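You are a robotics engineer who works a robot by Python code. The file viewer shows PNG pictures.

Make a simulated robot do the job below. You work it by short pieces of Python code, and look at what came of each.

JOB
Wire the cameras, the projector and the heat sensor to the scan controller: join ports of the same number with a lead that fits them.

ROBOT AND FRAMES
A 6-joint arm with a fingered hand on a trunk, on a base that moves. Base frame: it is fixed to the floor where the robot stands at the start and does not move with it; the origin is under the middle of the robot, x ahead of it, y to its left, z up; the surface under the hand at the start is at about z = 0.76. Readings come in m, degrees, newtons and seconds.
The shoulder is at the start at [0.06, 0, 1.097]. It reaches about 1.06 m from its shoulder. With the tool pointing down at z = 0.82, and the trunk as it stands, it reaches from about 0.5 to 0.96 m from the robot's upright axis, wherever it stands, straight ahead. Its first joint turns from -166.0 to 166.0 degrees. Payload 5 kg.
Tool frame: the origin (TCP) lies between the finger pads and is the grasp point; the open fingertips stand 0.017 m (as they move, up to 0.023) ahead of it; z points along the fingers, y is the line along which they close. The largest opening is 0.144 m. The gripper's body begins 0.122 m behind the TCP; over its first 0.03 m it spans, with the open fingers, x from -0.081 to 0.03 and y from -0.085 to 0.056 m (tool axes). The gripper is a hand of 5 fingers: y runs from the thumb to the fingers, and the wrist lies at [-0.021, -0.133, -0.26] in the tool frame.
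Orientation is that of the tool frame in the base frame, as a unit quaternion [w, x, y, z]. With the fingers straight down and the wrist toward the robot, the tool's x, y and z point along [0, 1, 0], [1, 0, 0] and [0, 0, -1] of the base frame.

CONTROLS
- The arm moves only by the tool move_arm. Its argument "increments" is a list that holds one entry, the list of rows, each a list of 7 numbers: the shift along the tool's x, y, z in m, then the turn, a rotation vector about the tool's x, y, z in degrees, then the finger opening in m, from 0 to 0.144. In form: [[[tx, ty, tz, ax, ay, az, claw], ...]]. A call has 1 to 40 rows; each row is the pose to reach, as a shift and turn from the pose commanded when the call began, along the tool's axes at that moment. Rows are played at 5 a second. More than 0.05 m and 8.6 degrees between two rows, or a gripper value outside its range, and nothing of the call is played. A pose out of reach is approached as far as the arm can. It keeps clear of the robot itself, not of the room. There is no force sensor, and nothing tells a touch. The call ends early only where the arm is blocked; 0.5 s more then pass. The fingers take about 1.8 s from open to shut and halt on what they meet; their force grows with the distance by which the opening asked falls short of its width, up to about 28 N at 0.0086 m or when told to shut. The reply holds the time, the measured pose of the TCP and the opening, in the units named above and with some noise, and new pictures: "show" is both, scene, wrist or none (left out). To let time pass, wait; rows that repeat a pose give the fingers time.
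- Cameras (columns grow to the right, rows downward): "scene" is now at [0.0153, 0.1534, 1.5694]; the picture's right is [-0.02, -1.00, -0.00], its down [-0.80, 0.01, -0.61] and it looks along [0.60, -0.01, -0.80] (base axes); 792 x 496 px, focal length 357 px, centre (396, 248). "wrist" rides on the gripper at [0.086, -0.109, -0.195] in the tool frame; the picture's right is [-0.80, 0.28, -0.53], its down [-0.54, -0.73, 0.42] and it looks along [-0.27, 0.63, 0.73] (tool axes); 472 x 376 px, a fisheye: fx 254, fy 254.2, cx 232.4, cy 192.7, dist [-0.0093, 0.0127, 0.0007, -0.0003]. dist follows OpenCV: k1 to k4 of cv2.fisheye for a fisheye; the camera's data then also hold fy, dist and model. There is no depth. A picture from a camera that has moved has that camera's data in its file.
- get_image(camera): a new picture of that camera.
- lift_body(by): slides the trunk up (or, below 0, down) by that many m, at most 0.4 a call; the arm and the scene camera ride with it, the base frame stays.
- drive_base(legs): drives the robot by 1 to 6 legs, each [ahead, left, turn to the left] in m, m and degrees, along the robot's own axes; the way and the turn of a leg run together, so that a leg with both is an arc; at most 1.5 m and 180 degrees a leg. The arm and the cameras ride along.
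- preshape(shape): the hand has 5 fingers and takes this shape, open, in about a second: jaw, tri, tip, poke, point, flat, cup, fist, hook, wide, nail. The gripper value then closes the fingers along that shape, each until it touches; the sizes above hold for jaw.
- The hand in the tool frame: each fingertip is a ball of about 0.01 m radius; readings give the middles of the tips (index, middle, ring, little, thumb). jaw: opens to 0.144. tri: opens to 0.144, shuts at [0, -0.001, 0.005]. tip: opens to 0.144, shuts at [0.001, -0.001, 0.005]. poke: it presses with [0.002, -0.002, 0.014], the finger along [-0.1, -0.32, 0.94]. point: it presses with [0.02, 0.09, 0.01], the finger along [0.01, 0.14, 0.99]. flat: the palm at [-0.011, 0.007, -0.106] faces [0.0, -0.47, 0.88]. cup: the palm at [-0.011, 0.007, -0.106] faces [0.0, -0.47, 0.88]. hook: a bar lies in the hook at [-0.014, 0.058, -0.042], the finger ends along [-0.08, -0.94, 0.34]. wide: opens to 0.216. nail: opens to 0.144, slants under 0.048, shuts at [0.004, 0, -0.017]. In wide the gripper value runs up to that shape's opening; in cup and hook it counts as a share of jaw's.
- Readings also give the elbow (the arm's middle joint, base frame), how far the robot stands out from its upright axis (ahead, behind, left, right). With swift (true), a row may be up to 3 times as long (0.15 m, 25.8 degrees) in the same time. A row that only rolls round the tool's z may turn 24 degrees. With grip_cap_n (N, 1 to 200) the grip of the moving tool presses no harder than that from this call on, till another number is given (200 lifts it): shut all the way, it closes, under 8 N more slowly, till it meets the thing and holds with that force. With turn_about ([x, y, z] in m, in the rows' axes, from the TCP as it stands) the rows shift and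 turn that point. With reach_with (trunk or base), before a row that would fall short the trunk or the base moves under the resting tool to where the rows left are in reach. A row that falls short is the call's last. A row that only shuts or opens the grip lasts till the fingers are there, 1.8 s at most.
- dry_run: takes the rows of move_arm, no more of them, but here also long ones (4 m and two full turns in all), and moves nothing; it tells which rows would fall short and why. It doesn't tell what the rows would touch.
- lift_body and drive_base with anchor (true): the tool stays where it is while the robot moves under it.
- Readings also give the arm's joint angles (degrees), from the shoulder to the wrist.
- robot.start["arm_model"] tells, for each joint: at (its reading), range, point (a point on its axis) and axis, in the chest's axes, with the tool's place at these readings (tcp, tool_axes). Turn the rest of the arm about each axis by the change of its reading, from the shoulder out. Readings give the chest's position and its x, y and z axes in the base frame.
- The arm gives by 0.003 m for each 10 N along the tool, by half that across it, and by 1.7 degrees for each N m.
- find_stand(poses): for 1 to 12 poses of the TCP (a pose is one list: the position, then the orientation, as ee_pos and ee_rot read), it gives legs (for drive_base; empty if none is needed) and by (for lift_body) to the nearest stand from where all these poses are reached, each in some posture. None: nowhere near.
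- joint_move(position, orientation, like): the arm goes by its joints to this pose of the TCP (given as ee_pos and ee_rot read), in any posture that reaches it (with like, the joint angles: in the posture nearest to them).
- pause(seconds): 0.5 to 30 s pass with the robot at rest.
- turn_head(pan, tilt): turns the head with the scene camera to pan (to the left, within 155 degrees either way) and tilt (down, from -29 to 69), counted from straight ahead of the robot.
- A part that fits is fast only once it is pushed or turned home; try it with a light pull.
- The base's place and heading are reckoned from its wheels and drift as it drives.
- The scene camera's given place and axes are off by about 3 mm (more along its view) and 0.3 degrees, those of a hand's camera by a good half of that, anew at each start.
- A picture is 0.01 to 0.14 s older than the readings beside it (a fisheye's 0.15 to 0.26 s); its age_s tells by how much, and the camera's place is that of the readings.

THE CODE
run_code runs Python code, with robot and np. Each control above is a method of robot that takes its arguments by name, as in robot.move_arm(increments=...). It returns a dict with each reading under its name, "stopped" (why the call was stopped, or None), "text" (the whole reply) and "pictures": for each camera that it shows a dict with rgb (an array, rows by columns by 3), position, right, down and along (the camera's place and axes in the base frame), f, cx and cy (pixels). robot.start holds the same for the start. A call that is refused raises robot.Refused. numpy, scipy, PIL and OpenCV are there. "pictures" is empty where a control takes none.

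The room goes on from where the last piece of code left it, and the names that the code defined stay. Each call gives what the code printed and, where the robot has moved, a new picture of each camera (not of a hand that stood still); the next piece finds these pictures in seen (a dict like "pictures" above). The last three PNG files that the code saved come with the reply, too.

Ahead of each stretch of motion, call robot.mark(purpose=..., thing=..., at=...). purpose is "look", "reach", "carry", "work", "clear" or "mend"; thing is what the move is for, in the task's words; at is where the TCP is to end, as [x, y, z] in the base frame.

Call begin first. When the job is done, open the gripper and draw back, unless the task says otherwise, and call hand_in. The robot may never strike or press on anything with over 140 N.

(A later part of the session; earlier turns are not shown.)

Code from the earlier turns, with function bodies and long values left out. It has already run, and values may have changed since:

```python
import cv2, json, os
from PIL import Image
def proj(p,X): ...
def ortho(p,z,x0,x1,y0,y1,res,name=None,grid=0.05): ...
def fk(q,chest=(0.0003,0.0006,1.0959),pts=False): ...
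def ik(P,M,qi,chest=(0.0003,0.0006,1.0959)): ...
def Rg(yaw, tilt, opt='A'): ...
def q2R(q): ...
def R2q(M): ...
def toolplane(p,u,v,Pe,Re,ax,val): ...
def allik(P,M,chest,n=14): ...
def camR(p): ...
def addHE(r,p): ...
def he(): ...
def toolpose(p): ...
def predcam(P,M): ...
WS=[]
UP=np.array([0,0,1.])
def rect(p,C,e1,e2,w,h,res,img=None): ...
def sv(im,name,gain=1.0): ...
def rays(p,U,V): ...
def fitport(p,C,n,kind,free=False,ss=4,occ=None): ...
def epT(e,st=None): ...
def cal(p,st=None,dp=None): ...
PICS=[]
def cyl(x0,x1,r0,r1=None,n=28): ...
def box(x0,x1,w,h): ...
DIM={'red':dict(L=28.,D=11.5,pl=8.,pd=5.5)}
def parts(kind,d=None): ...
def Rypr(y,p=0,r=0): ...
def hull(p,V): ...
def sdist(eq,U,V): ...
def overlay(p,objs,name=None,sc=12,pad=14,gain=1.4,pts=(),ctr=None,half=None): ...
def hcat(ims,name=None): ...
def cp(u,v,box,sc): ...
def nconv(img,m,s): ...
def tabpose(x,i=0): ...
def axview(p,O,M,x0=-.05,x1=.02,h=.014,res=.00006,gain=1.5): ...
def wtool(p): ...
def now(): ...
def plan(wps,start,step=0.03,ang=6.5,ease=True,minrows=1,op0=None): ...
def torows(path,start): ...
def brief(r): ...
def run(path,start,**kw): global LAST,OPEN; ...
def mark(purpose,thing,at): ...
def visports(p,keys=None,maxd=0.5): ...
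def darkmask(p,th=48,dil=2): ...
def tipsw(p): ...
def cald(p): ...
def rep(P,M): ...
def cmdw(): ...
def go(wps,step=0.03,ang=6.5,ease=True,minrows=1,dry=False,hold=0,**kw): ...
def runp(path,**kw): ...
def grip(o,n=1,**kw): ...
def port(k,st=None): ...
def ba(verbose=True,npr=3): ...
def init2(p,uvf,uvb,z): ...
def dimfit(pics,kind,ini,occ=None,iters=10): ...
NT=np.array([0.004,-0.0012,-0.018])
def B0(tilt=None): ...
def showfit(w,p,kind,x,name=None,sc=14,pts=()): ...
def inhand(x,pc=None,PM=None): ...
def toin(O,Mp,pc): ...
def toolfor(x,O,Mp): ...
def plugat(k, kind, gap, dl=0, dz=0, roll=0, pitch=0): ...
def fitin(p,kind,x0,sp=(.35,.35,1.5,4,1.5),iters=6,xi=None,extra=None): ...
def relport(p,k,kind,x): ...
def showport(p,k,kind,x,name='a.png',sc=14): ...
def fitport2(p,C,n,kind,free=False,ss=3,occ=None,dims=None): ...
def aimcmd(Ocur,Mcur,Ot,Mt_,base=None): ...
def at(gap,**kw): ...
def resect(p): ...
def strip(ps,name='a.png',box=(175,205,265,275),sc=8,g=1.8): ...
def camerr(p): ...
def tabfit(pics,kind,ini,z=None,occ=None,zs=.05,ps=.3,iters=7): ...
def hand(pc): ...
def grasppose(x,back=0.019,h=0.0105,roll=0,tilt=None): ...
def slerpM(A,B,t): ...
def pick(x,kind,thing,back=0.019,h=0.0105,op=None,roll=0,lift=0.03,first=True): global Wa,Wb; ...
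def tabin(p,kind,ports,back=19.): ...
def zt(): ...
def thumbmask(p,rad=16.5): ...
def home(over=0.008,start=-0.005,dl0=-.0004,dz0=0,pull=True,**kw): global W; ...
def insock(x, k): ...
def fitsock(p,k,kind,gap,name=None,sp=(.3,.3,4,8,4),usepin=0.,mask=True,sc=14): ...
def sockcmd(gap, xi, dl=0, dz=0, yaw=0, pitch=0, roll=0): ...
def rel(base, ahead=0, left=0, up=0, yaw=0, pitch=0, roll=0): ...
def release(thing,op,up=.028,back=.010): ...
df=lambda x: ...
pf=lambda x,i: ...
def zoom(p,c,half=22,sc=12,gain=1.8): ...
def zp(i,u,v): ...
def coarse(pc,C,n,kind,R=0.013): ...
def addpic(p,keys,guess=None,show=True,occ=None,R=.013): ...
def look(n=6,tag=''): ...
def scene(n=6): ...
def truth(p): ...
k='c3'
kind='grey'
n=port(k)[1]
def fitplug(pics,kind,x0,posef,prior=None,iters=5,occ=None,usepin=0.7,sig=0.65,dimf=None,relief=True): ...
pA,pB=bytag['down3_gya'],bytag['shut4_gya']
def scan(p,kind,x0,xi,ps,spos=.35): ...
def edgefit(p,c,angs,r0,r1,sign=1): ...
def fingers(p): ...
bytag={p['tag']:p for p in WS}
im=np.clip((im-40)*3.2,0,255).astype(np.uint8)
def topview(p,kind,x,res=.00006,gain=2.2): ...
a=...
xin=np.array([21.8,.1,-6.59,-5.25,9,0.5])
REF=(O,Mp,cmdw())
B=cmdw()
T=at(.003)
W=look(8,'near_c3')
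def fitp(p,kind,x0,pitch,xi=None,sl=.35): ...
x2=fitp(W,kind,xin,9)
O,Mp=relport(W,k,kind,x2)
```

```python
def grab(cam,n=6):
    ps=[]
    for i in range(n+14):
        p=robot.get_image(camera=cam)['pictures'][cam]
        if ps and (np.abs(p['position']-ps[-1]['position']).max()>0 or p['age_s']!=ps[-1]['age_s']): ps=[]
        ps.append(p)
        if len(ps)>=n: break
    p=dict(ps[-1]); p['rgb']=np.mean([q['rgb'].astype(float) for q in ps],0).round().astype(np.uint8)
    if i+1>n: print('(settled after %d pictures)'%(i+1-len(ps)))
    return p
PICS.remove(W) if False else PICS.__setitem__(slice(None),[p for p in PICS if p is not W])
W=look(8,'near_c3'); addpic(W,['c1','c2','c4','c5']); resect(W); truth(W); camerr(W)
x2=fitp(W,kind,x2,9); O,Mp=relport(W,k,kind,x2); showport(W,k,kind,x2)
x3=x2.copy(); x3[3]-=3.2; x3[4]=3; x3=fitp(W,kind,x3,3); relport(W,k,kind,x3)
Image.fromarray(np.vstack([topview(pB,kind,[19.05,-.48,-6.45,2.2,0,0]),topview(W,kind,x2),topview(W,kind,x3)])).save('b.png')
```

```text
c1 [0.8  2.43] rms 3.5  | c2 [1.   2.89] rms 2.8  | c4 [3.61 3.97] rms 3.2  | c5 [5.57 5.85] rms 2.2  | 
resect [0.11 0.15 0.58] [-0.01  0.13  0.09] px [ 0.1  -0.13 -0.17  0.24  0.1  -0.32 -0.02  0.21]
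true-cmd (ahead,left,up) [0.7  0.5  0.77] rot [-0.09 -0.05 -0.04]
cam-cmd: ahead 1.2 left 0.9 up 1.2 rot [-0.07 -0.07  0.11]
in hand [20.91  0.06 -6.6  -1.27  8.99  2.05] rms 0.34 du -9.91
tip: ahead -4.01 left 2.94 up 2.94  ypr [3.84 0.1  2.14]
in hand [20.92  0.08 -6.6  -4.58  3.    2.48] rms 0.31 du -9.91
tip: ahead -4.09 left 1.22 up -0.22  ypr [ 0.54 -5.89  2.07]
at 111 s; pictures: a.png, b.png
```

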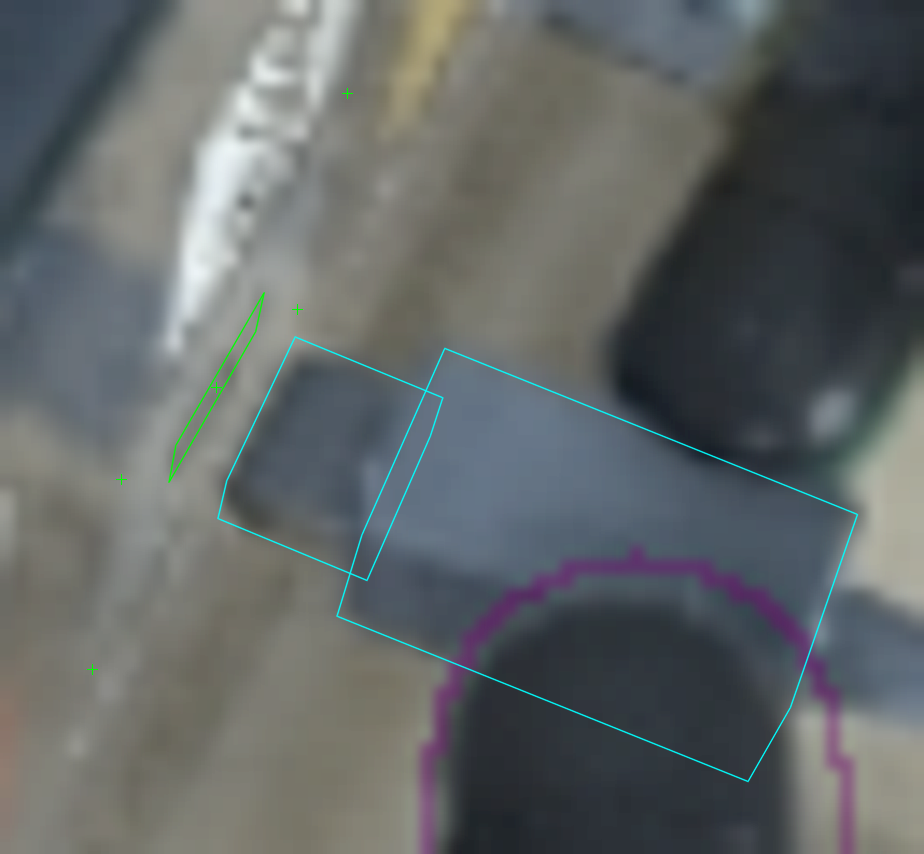

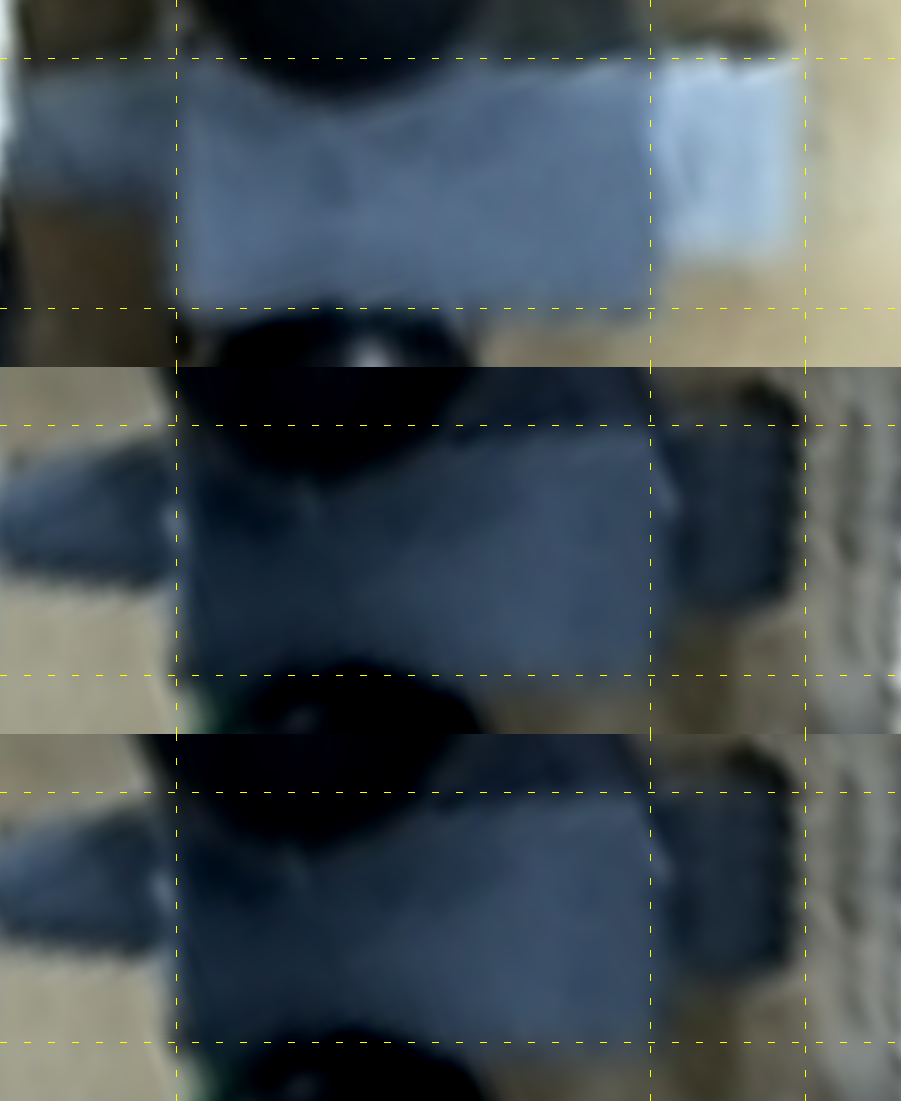

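```python
LAST=robot.pause(seconds=0.5); brief(LAST); Wp=W
W=look(8,'near_c3b'); addpic(W,['c1','c2','c4','c5']); resect(W); truth(W); camerr(W)
strip([bytag['pre_c3'],Wp,W],'a.png',box=(185,200,255,270),sc=7,g=2.2); print(np.abs(W['rgb'].astype(int)-Wp['rgb']).mean())
```

```text
t 111.1 stopped None pos [0.7834, 0.037, 0.8096] open 0.0102 tips [0.0041, 0.0152, -0.0157] [0.0051, -0.0172, -0.0176] q [-15.9, 52.5, 0.0, 77.6, 147.6, -68.3, -11.9] trunk [-0.506, 0.084]
c1 [0.82 2.74] rms 3.4  | c2 [1.1  3.39] rms 2.8  | c4 [3.64 4.86] rms 3.2  | c5 [5.71 6.75] rms 2.2  | 
resect [0.07 0.19 1.26] [-0.1   0.1   0.11] px [ 0.08 -0.1  -0.12  0.16  0.06 -0.24 -0.01  0.19]
true-cmd (ahead,left,up) [ 0.73  0.43 -0.08] rot [ 0.   -0.05 -0.05]
cam-cmd: ahead 1.3 left 0.9 up 1.1 rot [-0.07 -0.08  0.12]
2.390506671474937
at 111 s; pictures: scene, wrist, a.png
```

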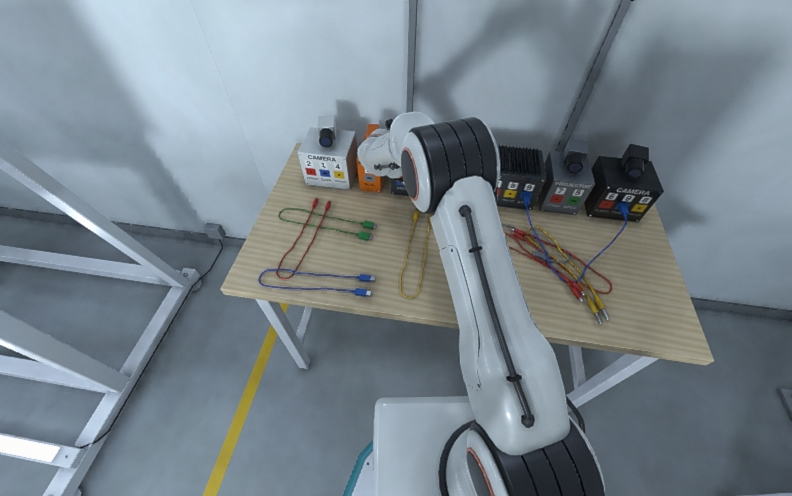

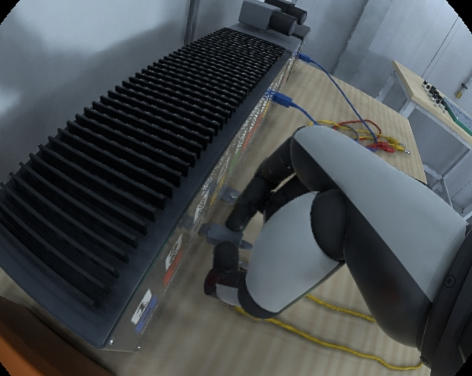

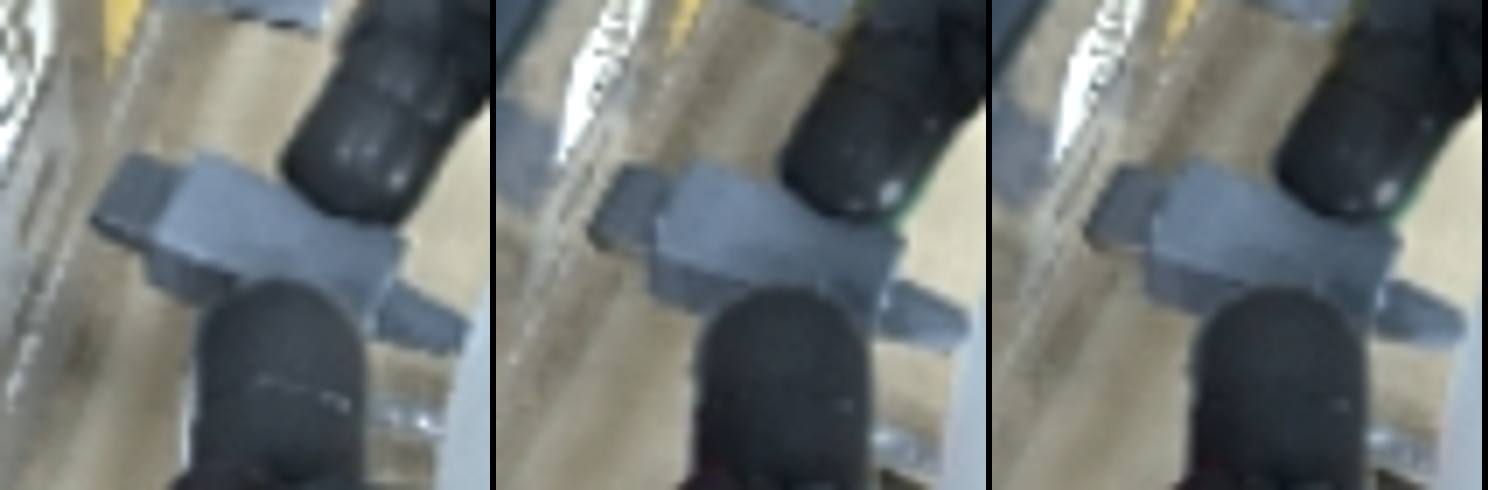

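```python
x3=fitp(W,kind,np.r_[x3[:5],0.5],3.5); O,Mp=relport(W,k,kind,x3)
def tiperr(O,Mp):
    C,n=port(k); T=O+Mp[:,0]*DIM[kind]['pl']*1e-3-C; return np.array([T@n,T@np.cross(UP,n),T[2]])*1e3
e=tiperr(O,Mp); B=cmdw()
runp([(*rel(B,a-e[0],-e[1]*t-.2*t,-e[2]*t),0.0) for a,t in ((-3.2,.8),(-2,1),(-.8,1),(.5,1),(1.8,1),(3,1))])
Wp=W; W=look(6,'in_c3'); addpic(W,['c1','c2','c4']); resect(W); truth(W); fingers(W)
x4=fitp(W,kind,x3,3.5); relport(W,k,kind,x4); showport(W,k,kind,x4,'b.png'); strip([Wp,W],g=2.2);
```

```text
in hand [20.92  0.11 -6.61 -4.44  3.5   1.21] rms 0.30 du -9.97
tip: ahead -4.03 left 1.25 up -0.80  ypr [ 0.67 -5.39  0.9 ]
t 112.7 stopped None pos [0.7897, 0.0343, 0.8103] open 0.01 tips [0.0054, 0.0152, -0.0157] [0.0031, -0.0158, -0.0176] q [-15.6, 53.2, 0.0, 76.1, 148.1, -68.8, -12.7] trunk [-0.506, 0.084]
  meas-cmd mm [ 1.4  1.5 -0.1] deg [-0.32 -0.01 -0.03]
c1 [-0.02  3.45] rms 4.1  | c2 [0.8 3.7] rms 3.4  | c4 [3.16 5.01] rms 3.5  | 
resect [0.15 0.24 0.16] [-0.1   0.04  0.03] px [ 0.    0.02 -0.01 -0.04  0.01  0.03]
true-cmd (ahead,left,up) [ 0.11  0.3  -0.16] rot [-0.14 -0.06 -0.09]
in hand [20.42  0.15 -6.61 -2.3   3.49  1.41] rms 0.41 du -8.64
tip: ahead 1.84 left 0.77 up -0.04  ypr [ 2.76 -5.39  1.3 ]
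at 113 s; pictures: scene, wrist, b.png, a.png
```

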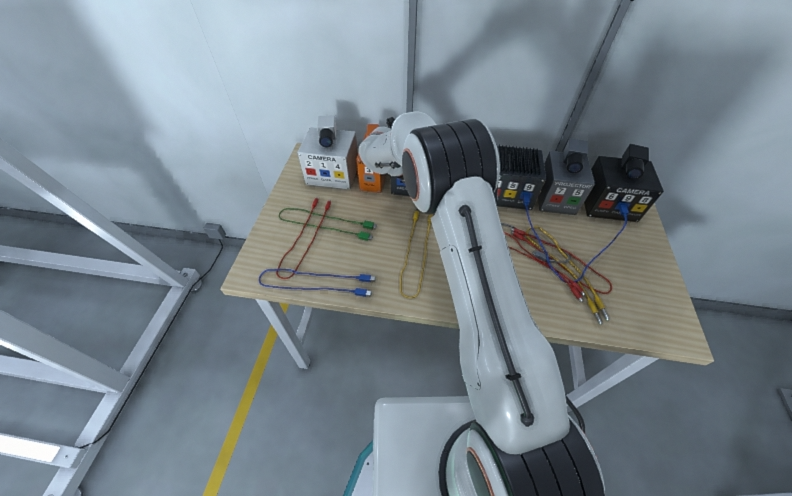

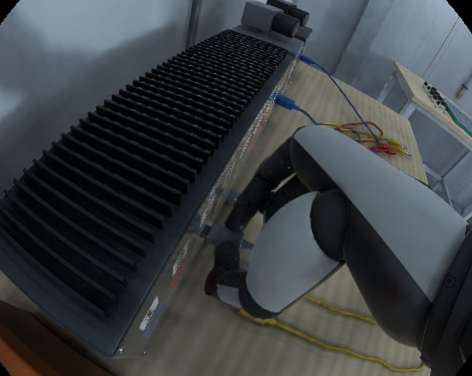

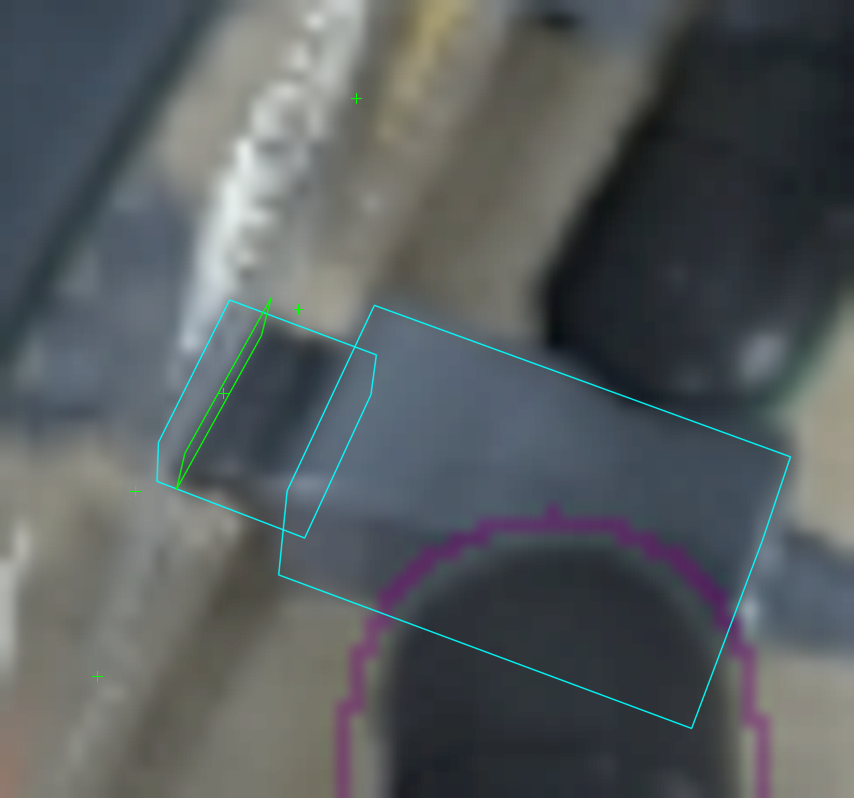

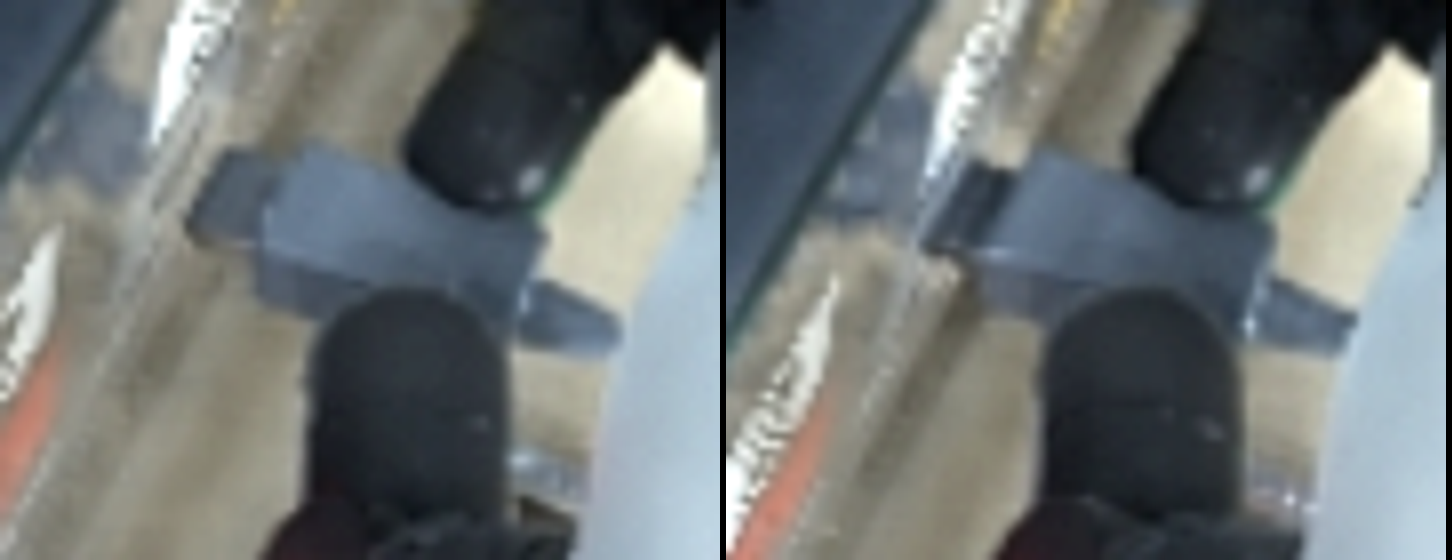

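```python
def reltip(base,ahead=0,left=0,up=0,yaw=0,pitch=0,roll=0,piv=0.03):
    P,M=base; n=port(k)[1]; l=np.cross(UP,n); F=np.stack([n,l,UP],1); dR=F@Rypr(yaw,pitch,roll)@F.T; c=P+M@NT+n*piv-UP*.007
    return c+dR@(P-c)+F@np.array([ahead,left,up])*1e-3,dR@M
B=cmdw()
runp([(*reltip(B,5*t,.3*t,0,-2*t,4.5*t),0.0) for t in (.25,.5,.75,1)])
Wp=W; W=look(6,'in2_c3'); addpic(W,['c1','c2','c4']); resect(W); truth(W)
x,im=fitsock(W,k,kind,4,sc=10); print(np.diff(np.array(fingers(W))[::-1,0])); hcat([im,strip([W],None,g=2.2)],'a.png');
```

```text
t 113.9 stopped None pos [0.7923, 0.0309, 0.8091] open 0.0099 tips [0.0079, 0.0157, -0.0149] [0.0018, -0.015, -0.0186] q [-16.2, 53.6, 0.0, 77.6, 143.9, -67.7, -4.9] trunk [-0.506, 0.084]
  meas-cmd mm [-2.1 -2.   0.8] deg [ 0.15 -0.16 -0.65]
c1 [ 0.16 -1.09] rms 3.1  | c2 [-0.44 -0.9 ] rms 3.5  | c4 [-1.26 -1.95] rms 3.6  | 
resect [-0.34  0.49  0.19] [ 0.14  0.02 -0.03] px [ 0.04 -0.15 -0.05  0.25  0.01 -0.1 ]
true-cmd (ahead,left,up) [-2.32 -2.29  0.21] rot [ 0.07 -0.2  -0.45]
socket: gap,left,up,ypr [ 6.11 -0.11  0.05  7.   -3.21  2.37] sd [0.14 0.12 0.12 0.84 1.41 0.95] in hand [19.04 -1.19 -5.83  4.29  1.02  2.01]
[-3.7463467]
at 114 s; pictures: scene, wrist, a.png
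```

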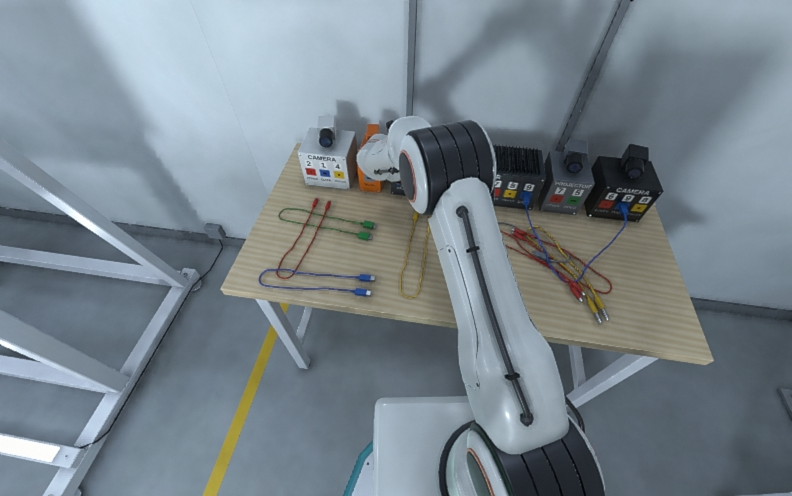

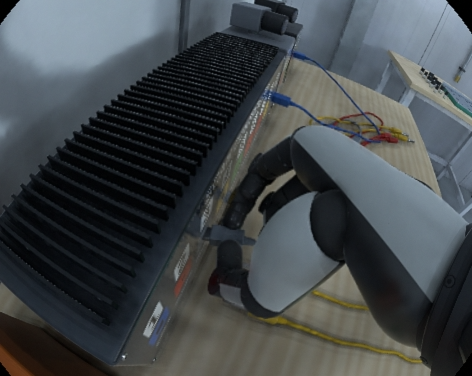

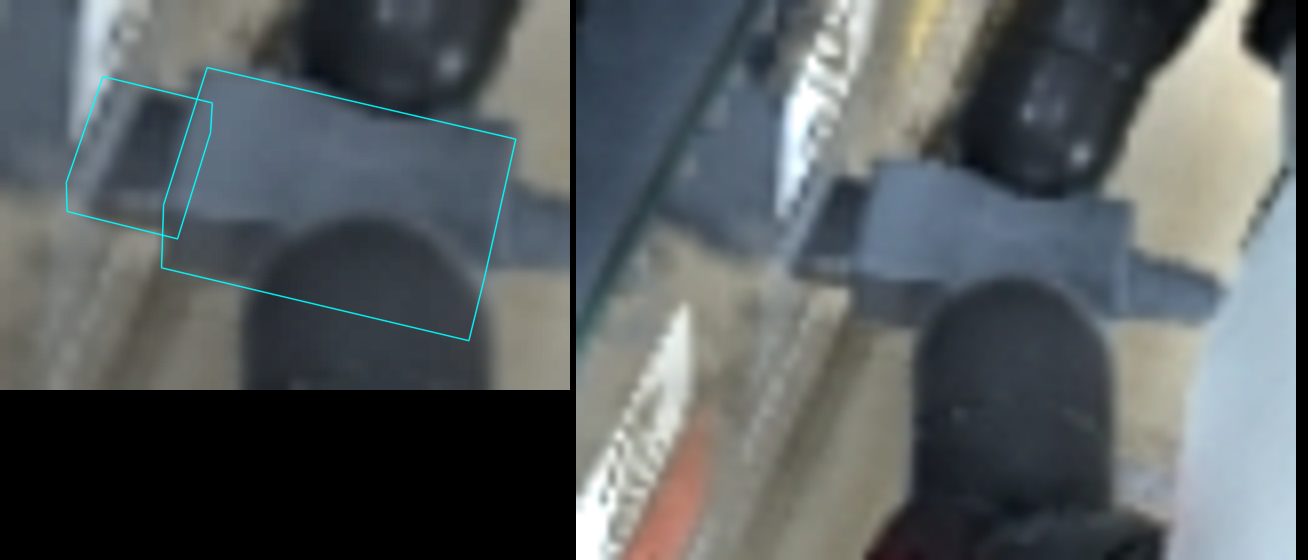

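```python
def fitsock(p,k,kind,gap,name=None,sp=(.3,.3,15,3,3),usepin=0.,mask=True,sc=14,pitch=0):
    w=cald(p); C,n=port(k); U,V=np.meshgrid(np.arange(w['rgb'].shape[1]),np.arange(w['rgb'].shape[0])); l=np.cross(UP,n)
    a,b=proj(w,np.array([C+l*.01+UP*.006,C-l*.01+UP*.006])); t=(b-a)/np.linalg.norm(b-a); nn=np.array([t[1],-t[0]]); nn*=np.sign((proj(w,C+n*.01)-a)@nn)
    occ=((U-a[0])*nn[0]+(V-a[1])*nn[1])>-1
    if mask: occ|=thumbmask(p)
    # start from the line hole -> pinch
    P,M=hand(w); c=P+M@NT+M@B0()@np.array([0,-.0004,-.0066]); d=C-c; y0=np.degrees(np.arctan2(d@l,d@n)) if mask else 0; p0=np.degrees(np.arctan2(d[2],d@n)) if mask else 0
    x,sd,rms=fitplug([w],kind,[gap,0,0,y0,p0,0],lambda x,i:insock(x,k),prior=lambda x:(x[1:]-[0,0,y0,p0,0])/np.array(sp)*2.5,iters=9,occ=[occ],usepin=usepin)
    print('socket: gap,left,up,ypr',x.round(2),'| hole-pinch line yaw %.1f pitch %.1f dist %.1f'%(y0,p0,d@n*1e3),'| in hand',toin(*insock(x,k),w).round(1),'du %.1f'%(np.diff(np.array(fingers(p))[::-1,0])[0] if mask else 0))
    return x,overlay(w,[(kind,*insock(x,k))],name,sc=sc,pad=6,gain=1.9)
fitsock(W,k,kind,6)
B=cmdw()
runp([(*rel(B,0,4*t,-.5*t,-4*t),0.0) for t in (.4,.8,1)])
Wp=W; W=look(6,'in3_c3'); addpic(W,['c1','c2','c4']); resect(W); truth(W)
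x,im=fitsock(W,k,kind,4,sc=10); hcat([im,strip([W],None,g=2.2)],'a.png');
```

```text
socket: gap,left,up,ypr [ 6.01 -0.07  0.04  8.14 -1.92  1.92] | hole-pinch line yaw 5.5 pitch -1.6 dist 25.0 | in hand [19.2 -1.7 -6.4  5.4  2.3  1.5] du -3.7
t 115.0 stopped None pos [0.7928, 0.0355, 0.8082] open 0.0099 tips [0.0076, 0.0162, -0.0158] [0.0037, -0.0157, -0.0181] q [-17.0, 55.8, 0.0, 73.4, 148.4, -73.0, -2.8] trunk [-0.506, 0.084]
  meas-cmd mm [-2.1 -1.1  0.4] deg [-0.16  0.15 -0.38]
c1 [ 0.87 -2.29] rms 3.9  | c2 [-0.11 -2.68] rms 3.7  | c4 [-4.14 -6.49] rms 4.0  | 
resect [-0.16 -0.04  0.91] [ 0.19 -0.08 -0.14] px [ 0.   -0.12  0.04  0.17 -0.05 -0.07]
true-cmd (ahead,left,up) [-2.73 -2.57  0.12] rot [-0.32  0.13 -0.13]
socket: gap,left,up,ypr [ 5.73 -0.04  0.03 -0.67 -0.21  1.65] | hole-pinch line yaw -3.0 pitch -0.2 dist 25.5 | in hand [19.8 -1.5 -6.6  0.3  4.4  2. ] du -5.9
at 115 s; pictures: scene, wrist, a.png
```

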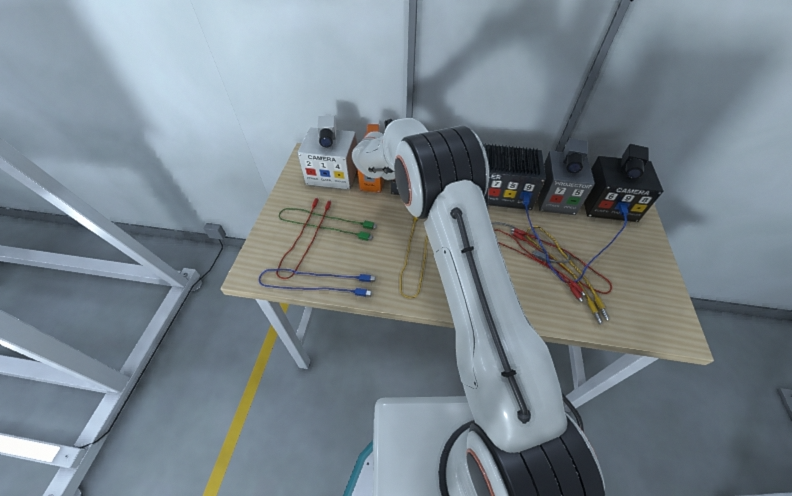

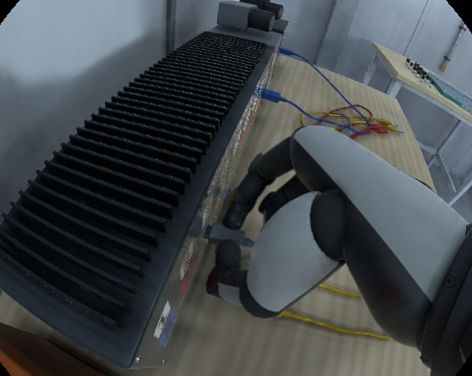

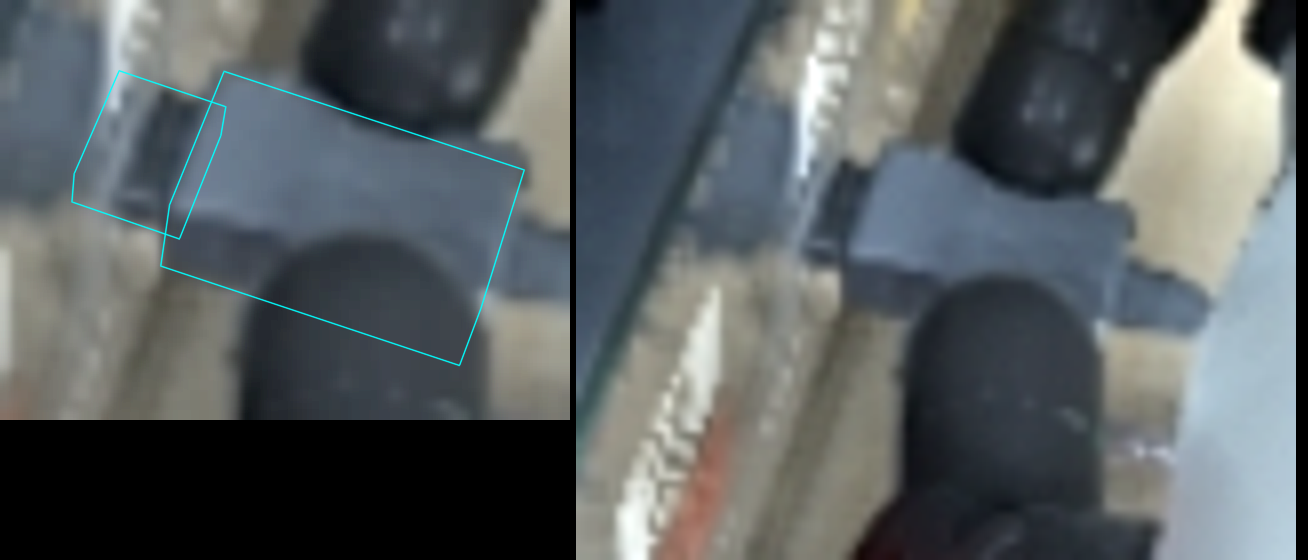

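```python
B=cmdw()
runp([(*rel(B,5*t,2.2*t,0,-2*t),0.0) for t in (.35,.7,1)])
Wp=W; W=look(6,'in4_c3'); addpic(W,['c1','c2']); resect(W); truth(W)
x,im=fitsock(W,k,kind,3,sc=10); hcat([im,strip([W],None,g=2.2)],'a.png');
```

```text
t 115.9 stopped None pos [0.797, 0.0361, 0.8074] open 0.0101 tips [0.0076, 0.0162, -0.0158] [0.0037, -0.0157, -0.0181] q [-17.0, 57.6, 0.0, 70.0, 151.0, -75.9, -2.2] trunk [-0.506, 0.084]
  meas-cmd mm [-3.2 -1.7 -0.4] deg [-0.07  0.34 -0.25]
c1 [0.84 1.65] rms 3.7  | c2 [1.24 4.02] rms 3.5  | 
resect [-0.23  0.7   2.26] [-0.06  0.1   0.11] px [-0.   -0.16  0.01  0.16]
true-cmd (ahead,left,up) [-3.4  -3.46 -2.98] rot [-0.05  0.29 -0.49]
socket: gap,left,up,ypr [ 1.84  0.13 -0.04 -9.67  7.74  0.93] | hole-pinch line yaw -7.2 pitch 8.1 dist 21.2 | in hand [19.8  0.6 -6.6 -6.4 12.4  1.5] du -5.6
at 116 s; pictures: scene, wrist, a.png
```

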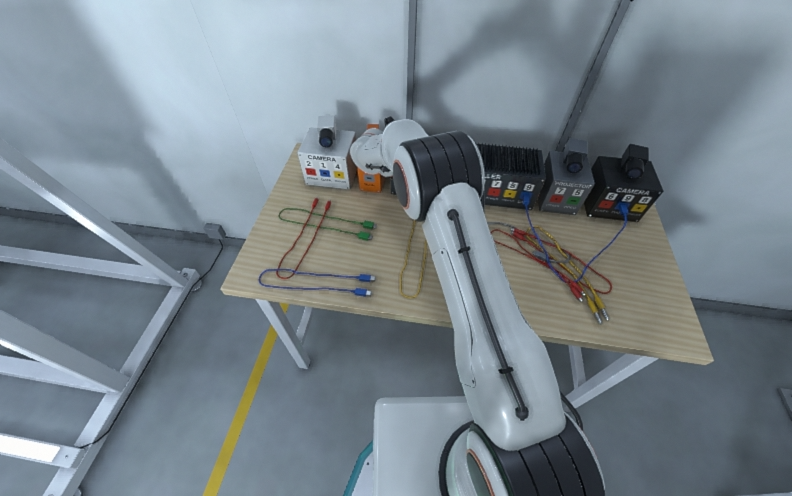

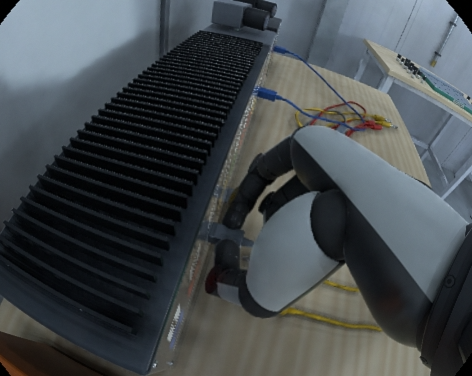

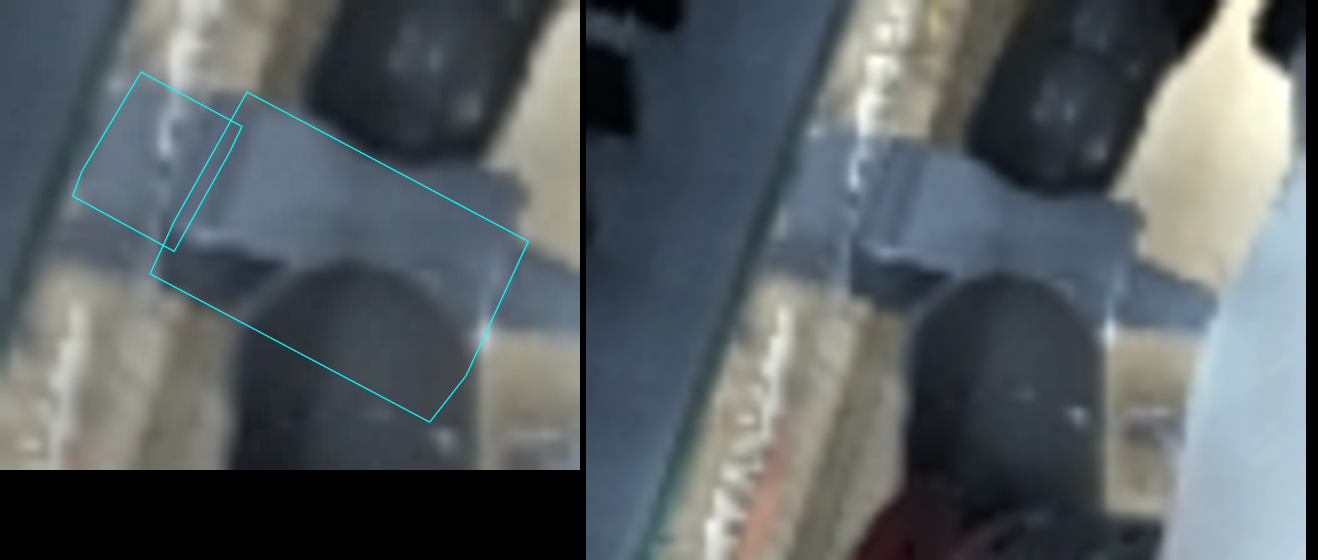

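```python
import inspect
names=['go','runp','rel','at','reltip','release','grip','cmdw','look','tiperr','grasppose','Rg','plugat','toolfor','aimcmd','sockcmd','relport','showport','fitsock','fitp','truth','resect','tabfit','tabin','tabpose','toin','inhand','fitin','pick','mark','addpic','ba','port','topview','fingers','init2','cal','cald','camerr','showfit','overlay','ortho','crop','strip','hcat','scene','ik','allik','fk','visports']
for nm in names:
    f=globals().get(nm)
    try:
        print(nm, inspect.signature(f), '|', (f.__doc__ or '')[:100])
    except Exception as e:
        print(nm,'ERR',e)
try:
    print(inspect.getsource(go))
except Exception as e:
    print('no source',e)
print(cmdw())
print(k,kind,n,REF)
```

```text
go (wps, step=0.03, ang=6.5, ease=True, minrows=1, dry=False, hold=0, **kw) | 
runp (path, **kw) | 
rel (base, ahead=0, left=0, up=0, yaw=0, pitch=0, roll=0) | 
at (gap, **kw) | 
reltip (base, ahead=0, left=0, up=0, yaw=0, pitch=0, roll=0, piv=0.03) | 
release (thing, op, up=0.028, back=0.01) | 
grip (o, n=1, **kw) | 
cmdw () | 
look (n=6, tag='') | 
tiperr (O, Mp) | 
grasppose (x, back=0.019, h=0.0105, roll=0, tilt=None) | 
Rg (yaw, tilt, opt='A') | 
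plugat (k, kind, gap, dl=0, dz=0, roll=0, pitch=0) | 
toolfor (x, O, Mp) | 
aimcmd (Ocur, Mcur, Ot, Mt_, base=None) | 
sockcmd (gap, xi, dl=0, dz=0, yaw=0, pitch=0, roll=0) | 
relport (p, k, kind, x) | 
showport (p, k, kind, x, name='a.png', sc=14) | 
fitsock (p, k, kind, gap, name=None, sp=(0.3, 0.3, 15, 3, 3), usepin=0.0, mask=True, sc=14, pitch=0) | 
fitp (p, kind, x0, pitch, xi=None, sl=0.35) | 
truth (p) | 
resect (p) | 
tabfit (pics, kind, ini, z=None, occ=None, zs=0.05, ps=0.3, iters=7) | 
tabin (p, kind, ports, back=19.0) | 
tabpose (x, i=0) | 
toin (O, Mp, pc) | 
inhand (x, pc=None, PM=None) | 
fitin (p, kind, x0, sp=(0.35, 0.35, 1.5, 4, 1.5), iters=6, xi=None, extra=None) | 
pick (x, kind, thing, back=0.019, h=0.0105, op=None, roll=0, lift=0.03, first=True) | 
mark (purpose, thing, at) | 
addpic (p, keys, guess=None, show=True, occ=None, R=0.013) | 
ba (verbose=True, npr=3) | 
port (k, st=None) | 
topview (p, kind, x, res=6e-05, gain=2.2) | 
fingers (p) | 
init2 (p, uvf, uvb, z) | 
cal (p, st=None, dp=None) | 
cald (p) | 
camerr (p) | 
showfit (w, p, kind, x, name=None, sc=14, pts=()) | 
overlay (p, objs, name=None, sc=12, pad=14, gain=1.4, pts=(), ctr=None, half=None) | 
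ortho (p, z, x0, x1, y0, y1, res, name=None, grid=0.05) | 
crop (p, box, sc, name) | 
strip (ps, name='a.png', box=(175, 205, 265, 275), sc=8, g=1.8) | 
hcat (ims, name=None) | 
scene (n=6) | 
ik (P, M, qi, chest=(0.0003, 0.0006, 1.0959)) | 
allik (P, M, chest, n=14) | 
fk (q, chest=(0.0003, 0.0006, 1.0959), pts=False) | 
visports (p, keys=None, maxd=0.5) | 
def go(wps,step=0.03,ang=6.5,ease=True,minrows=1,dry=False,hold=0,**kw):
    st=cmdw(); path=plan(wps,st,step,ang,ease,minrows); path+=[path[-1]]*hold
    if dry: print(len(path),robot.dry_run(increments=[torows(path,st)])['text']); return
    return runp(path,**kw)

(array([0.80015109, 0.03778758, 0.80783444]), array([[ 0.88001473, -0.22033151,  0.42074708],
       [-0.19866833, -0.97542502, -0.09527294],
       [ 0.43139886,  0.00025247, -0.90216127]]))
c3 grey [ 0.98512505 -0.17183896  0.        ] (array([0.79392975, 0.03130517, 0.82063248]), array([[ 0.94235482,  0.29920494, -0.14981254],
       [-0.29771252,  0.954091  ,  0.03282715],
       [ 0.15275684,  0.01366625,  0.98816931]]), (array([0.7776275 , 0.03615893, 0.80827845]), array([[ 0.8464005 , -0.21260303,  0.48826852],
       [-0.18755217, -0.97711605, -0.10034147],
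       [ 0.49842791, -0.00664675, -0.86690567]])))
at 116 s; pictures: none, as the robot has not moved
```

```python
p=look(6,'c3_chk'); camerr(p)
Image.fromarray(p['rgb']).resize((944,752),Image.BICUBIC).save('a.png')
strip([p],'b.png',box=(165,195,275,285),sc=9)
print(LAST['text'])
```

```text
cam-cmd: ahead -3.3 left -2.8 up -0.7 rot [-0.04  0.28 -0.33]
t: 115.9
ee_pos: [0.797, 0.0361, 0.8074]
ee_rot: [0.026, 0.97, -0.11, 0.217]
opening: 0.0101
shape: nail
fingertips: [[0.0076, 0.0162, -0.0158], [-0.012, -0.0025, -0.0843], [-0.0347, -0.0054, -0.0929], [-0.0517, -0.0066, -0.1014], [0.0037, -0.0157, -0.0181]]
joint angles: [-17.0, 57.6, 0.0, 70.0, 151.0, -75.9, -2.2]
elbow: [0.3636, 0.0915, 1.2533]
joints allow a turn about the tool's z of: [10.0, -300.0]
trunk travel left (down, up): [-0.506, 0.084]
robot x, y, heading: [0.0014, -0.0037, -0.1]
stands out: [0.833, 0.319, 0.319, 0.319]
chest position: [0.0004, 0.0003, 1.097]
chest axes: [[1.0, -0.0001, -0.0008], [0.0001, 1.0, -0.0006], [0.0008, 0.0006, 1.0]]
head pan, tilt: [-0.9, 52.7]
at 116 s; pictures: a.png, b.png
```

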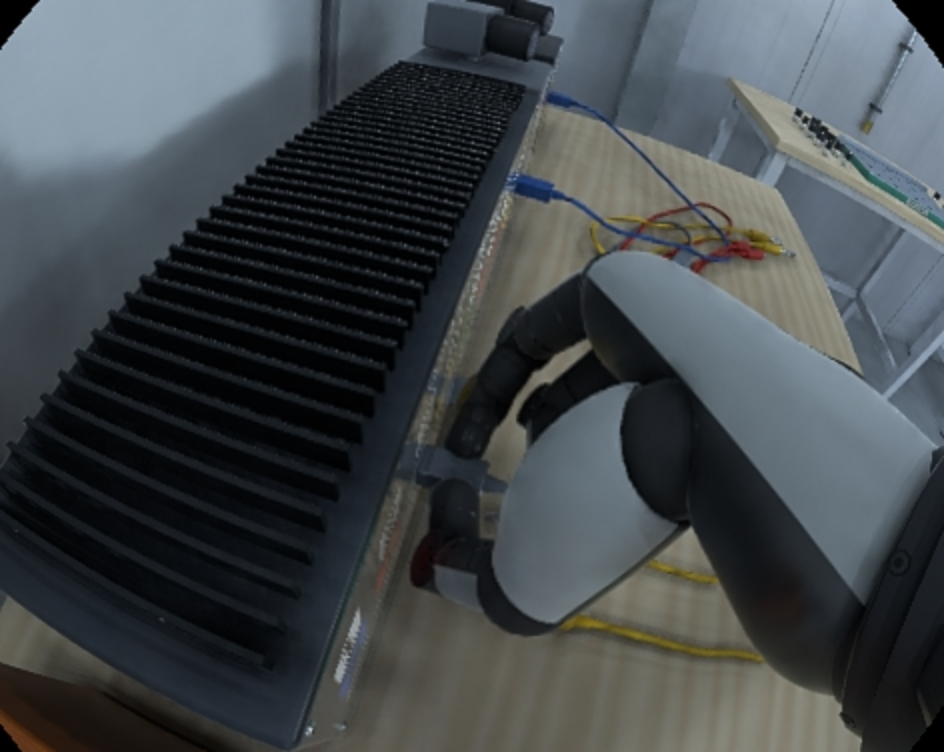

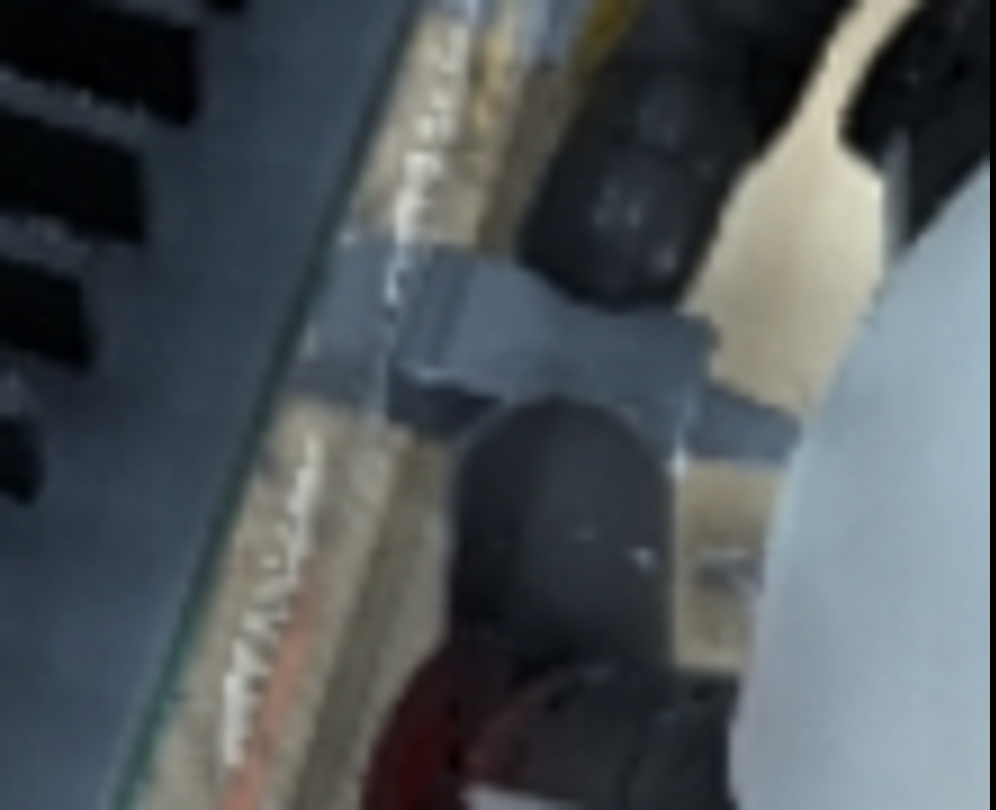

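```python
B0c=cmdw(); e0=np.array(LAST['ee_pos'])
P,M=rel(B0c,ahead=3.0,left=1.2,yaw=-0.8)
mark('work','grey lead, plug into controller port 3',P)
go([(P,M,0.0)],grip_cap_n=200)
p2=look(6,'c3_press'); camerr(p2)
print('advance',(np.array(LAST['ee_pos'])-e0)@port('c3')[1]*1e3)
strip([p,p2],'b.png',box=(180,205,260,270),sc=9)
```

```text
t 116.6 stopped None pos [0.798, 0.0357, 0.8064] open 0.0101 tips [0.0077, 0.0176, -0.0163] [0.0033, -0.0144, -0.0181] q [-17.1, 58.2, 0.0, 69.0, 151.3, -76.7, -1.2] trunk [-0.506, 0.084]
  meas-cmd mm [-5.3 -2.7 -1.4] deg [-0.33 -0.02 -0.56]
cam-cmd: ahead -4.1 left -3.8 up -0.7 rot [-0.13 -0.22 -0.45]
advance 1.0538043519145326
at 117 s; pictures: scene, wrist, b.png
```

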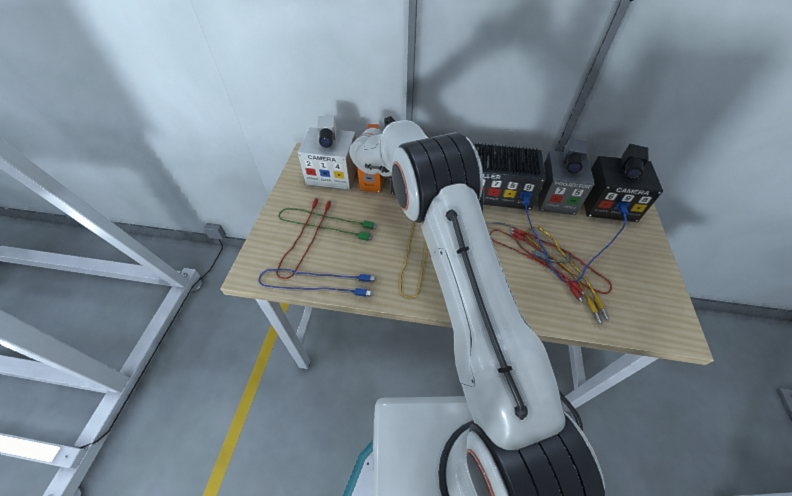

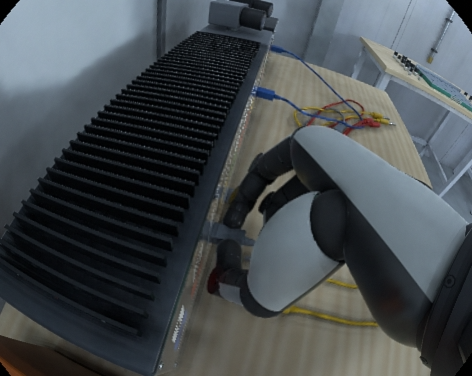

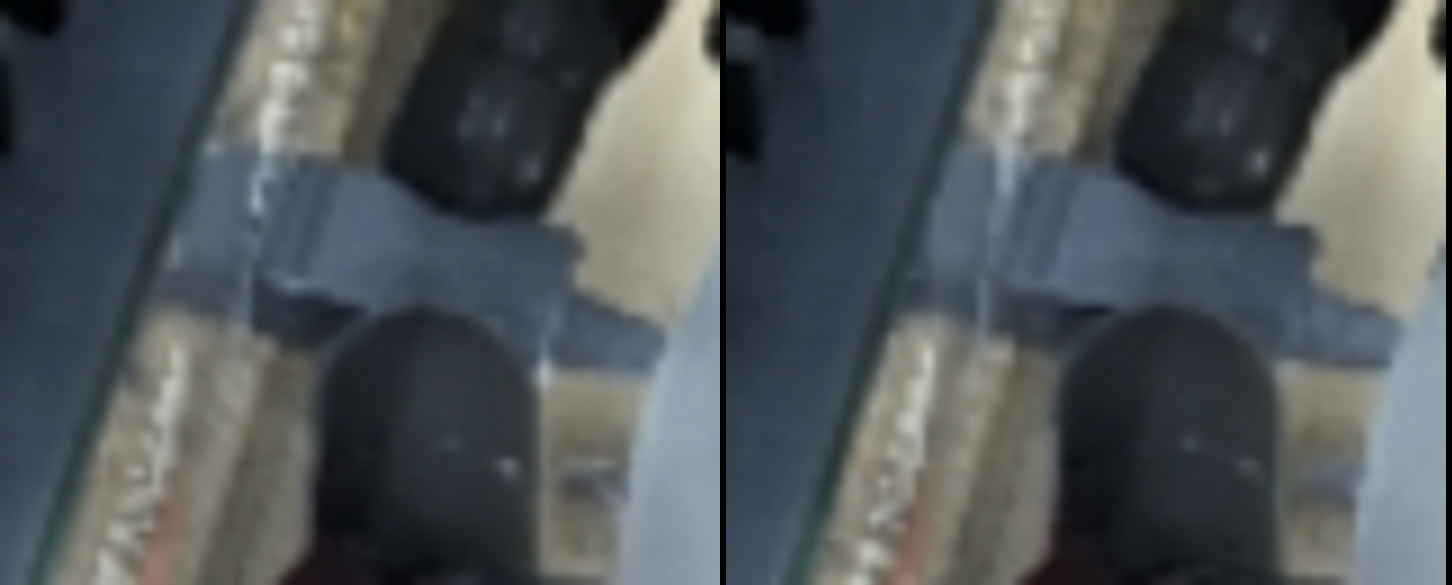

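```python
B1=cmdw()
P,M=rel(B1,ahead=-9,left=-3.6,up=-0.5,yaw=0.8)
mark('work','grey lead, light pull at controller port 3',P)
go([(P,M,0.0)],step=0.005,grip_cap_n=3)
p3=look(6,'c3_pull'); camerr(p3)
strip([p2,p3],'b.png',box=(180,205,260,270),sc=9)
```

```text
t 117.5 stopped None pos [0.797, 0.037, 0.807] open 0.011 tips [0.0052, 0.0166, -0.016] [0.0034, -0.0164, -0.0182] q [-17.1, 57.1, 0.0, 70.8, 150.5, -75.4, -1.9] trunk [-0.506, 0.084]
  meas-cmd mm [ 3.2  0.5 -0.3] deg [-0.12  0.1  -0.14]
cam-cmd: ahead 3.4 left 0.2 up -0.0 rot [-0.13  0.08 -0.33]
at 117 s; pictures: scene, wrist, b.png
```

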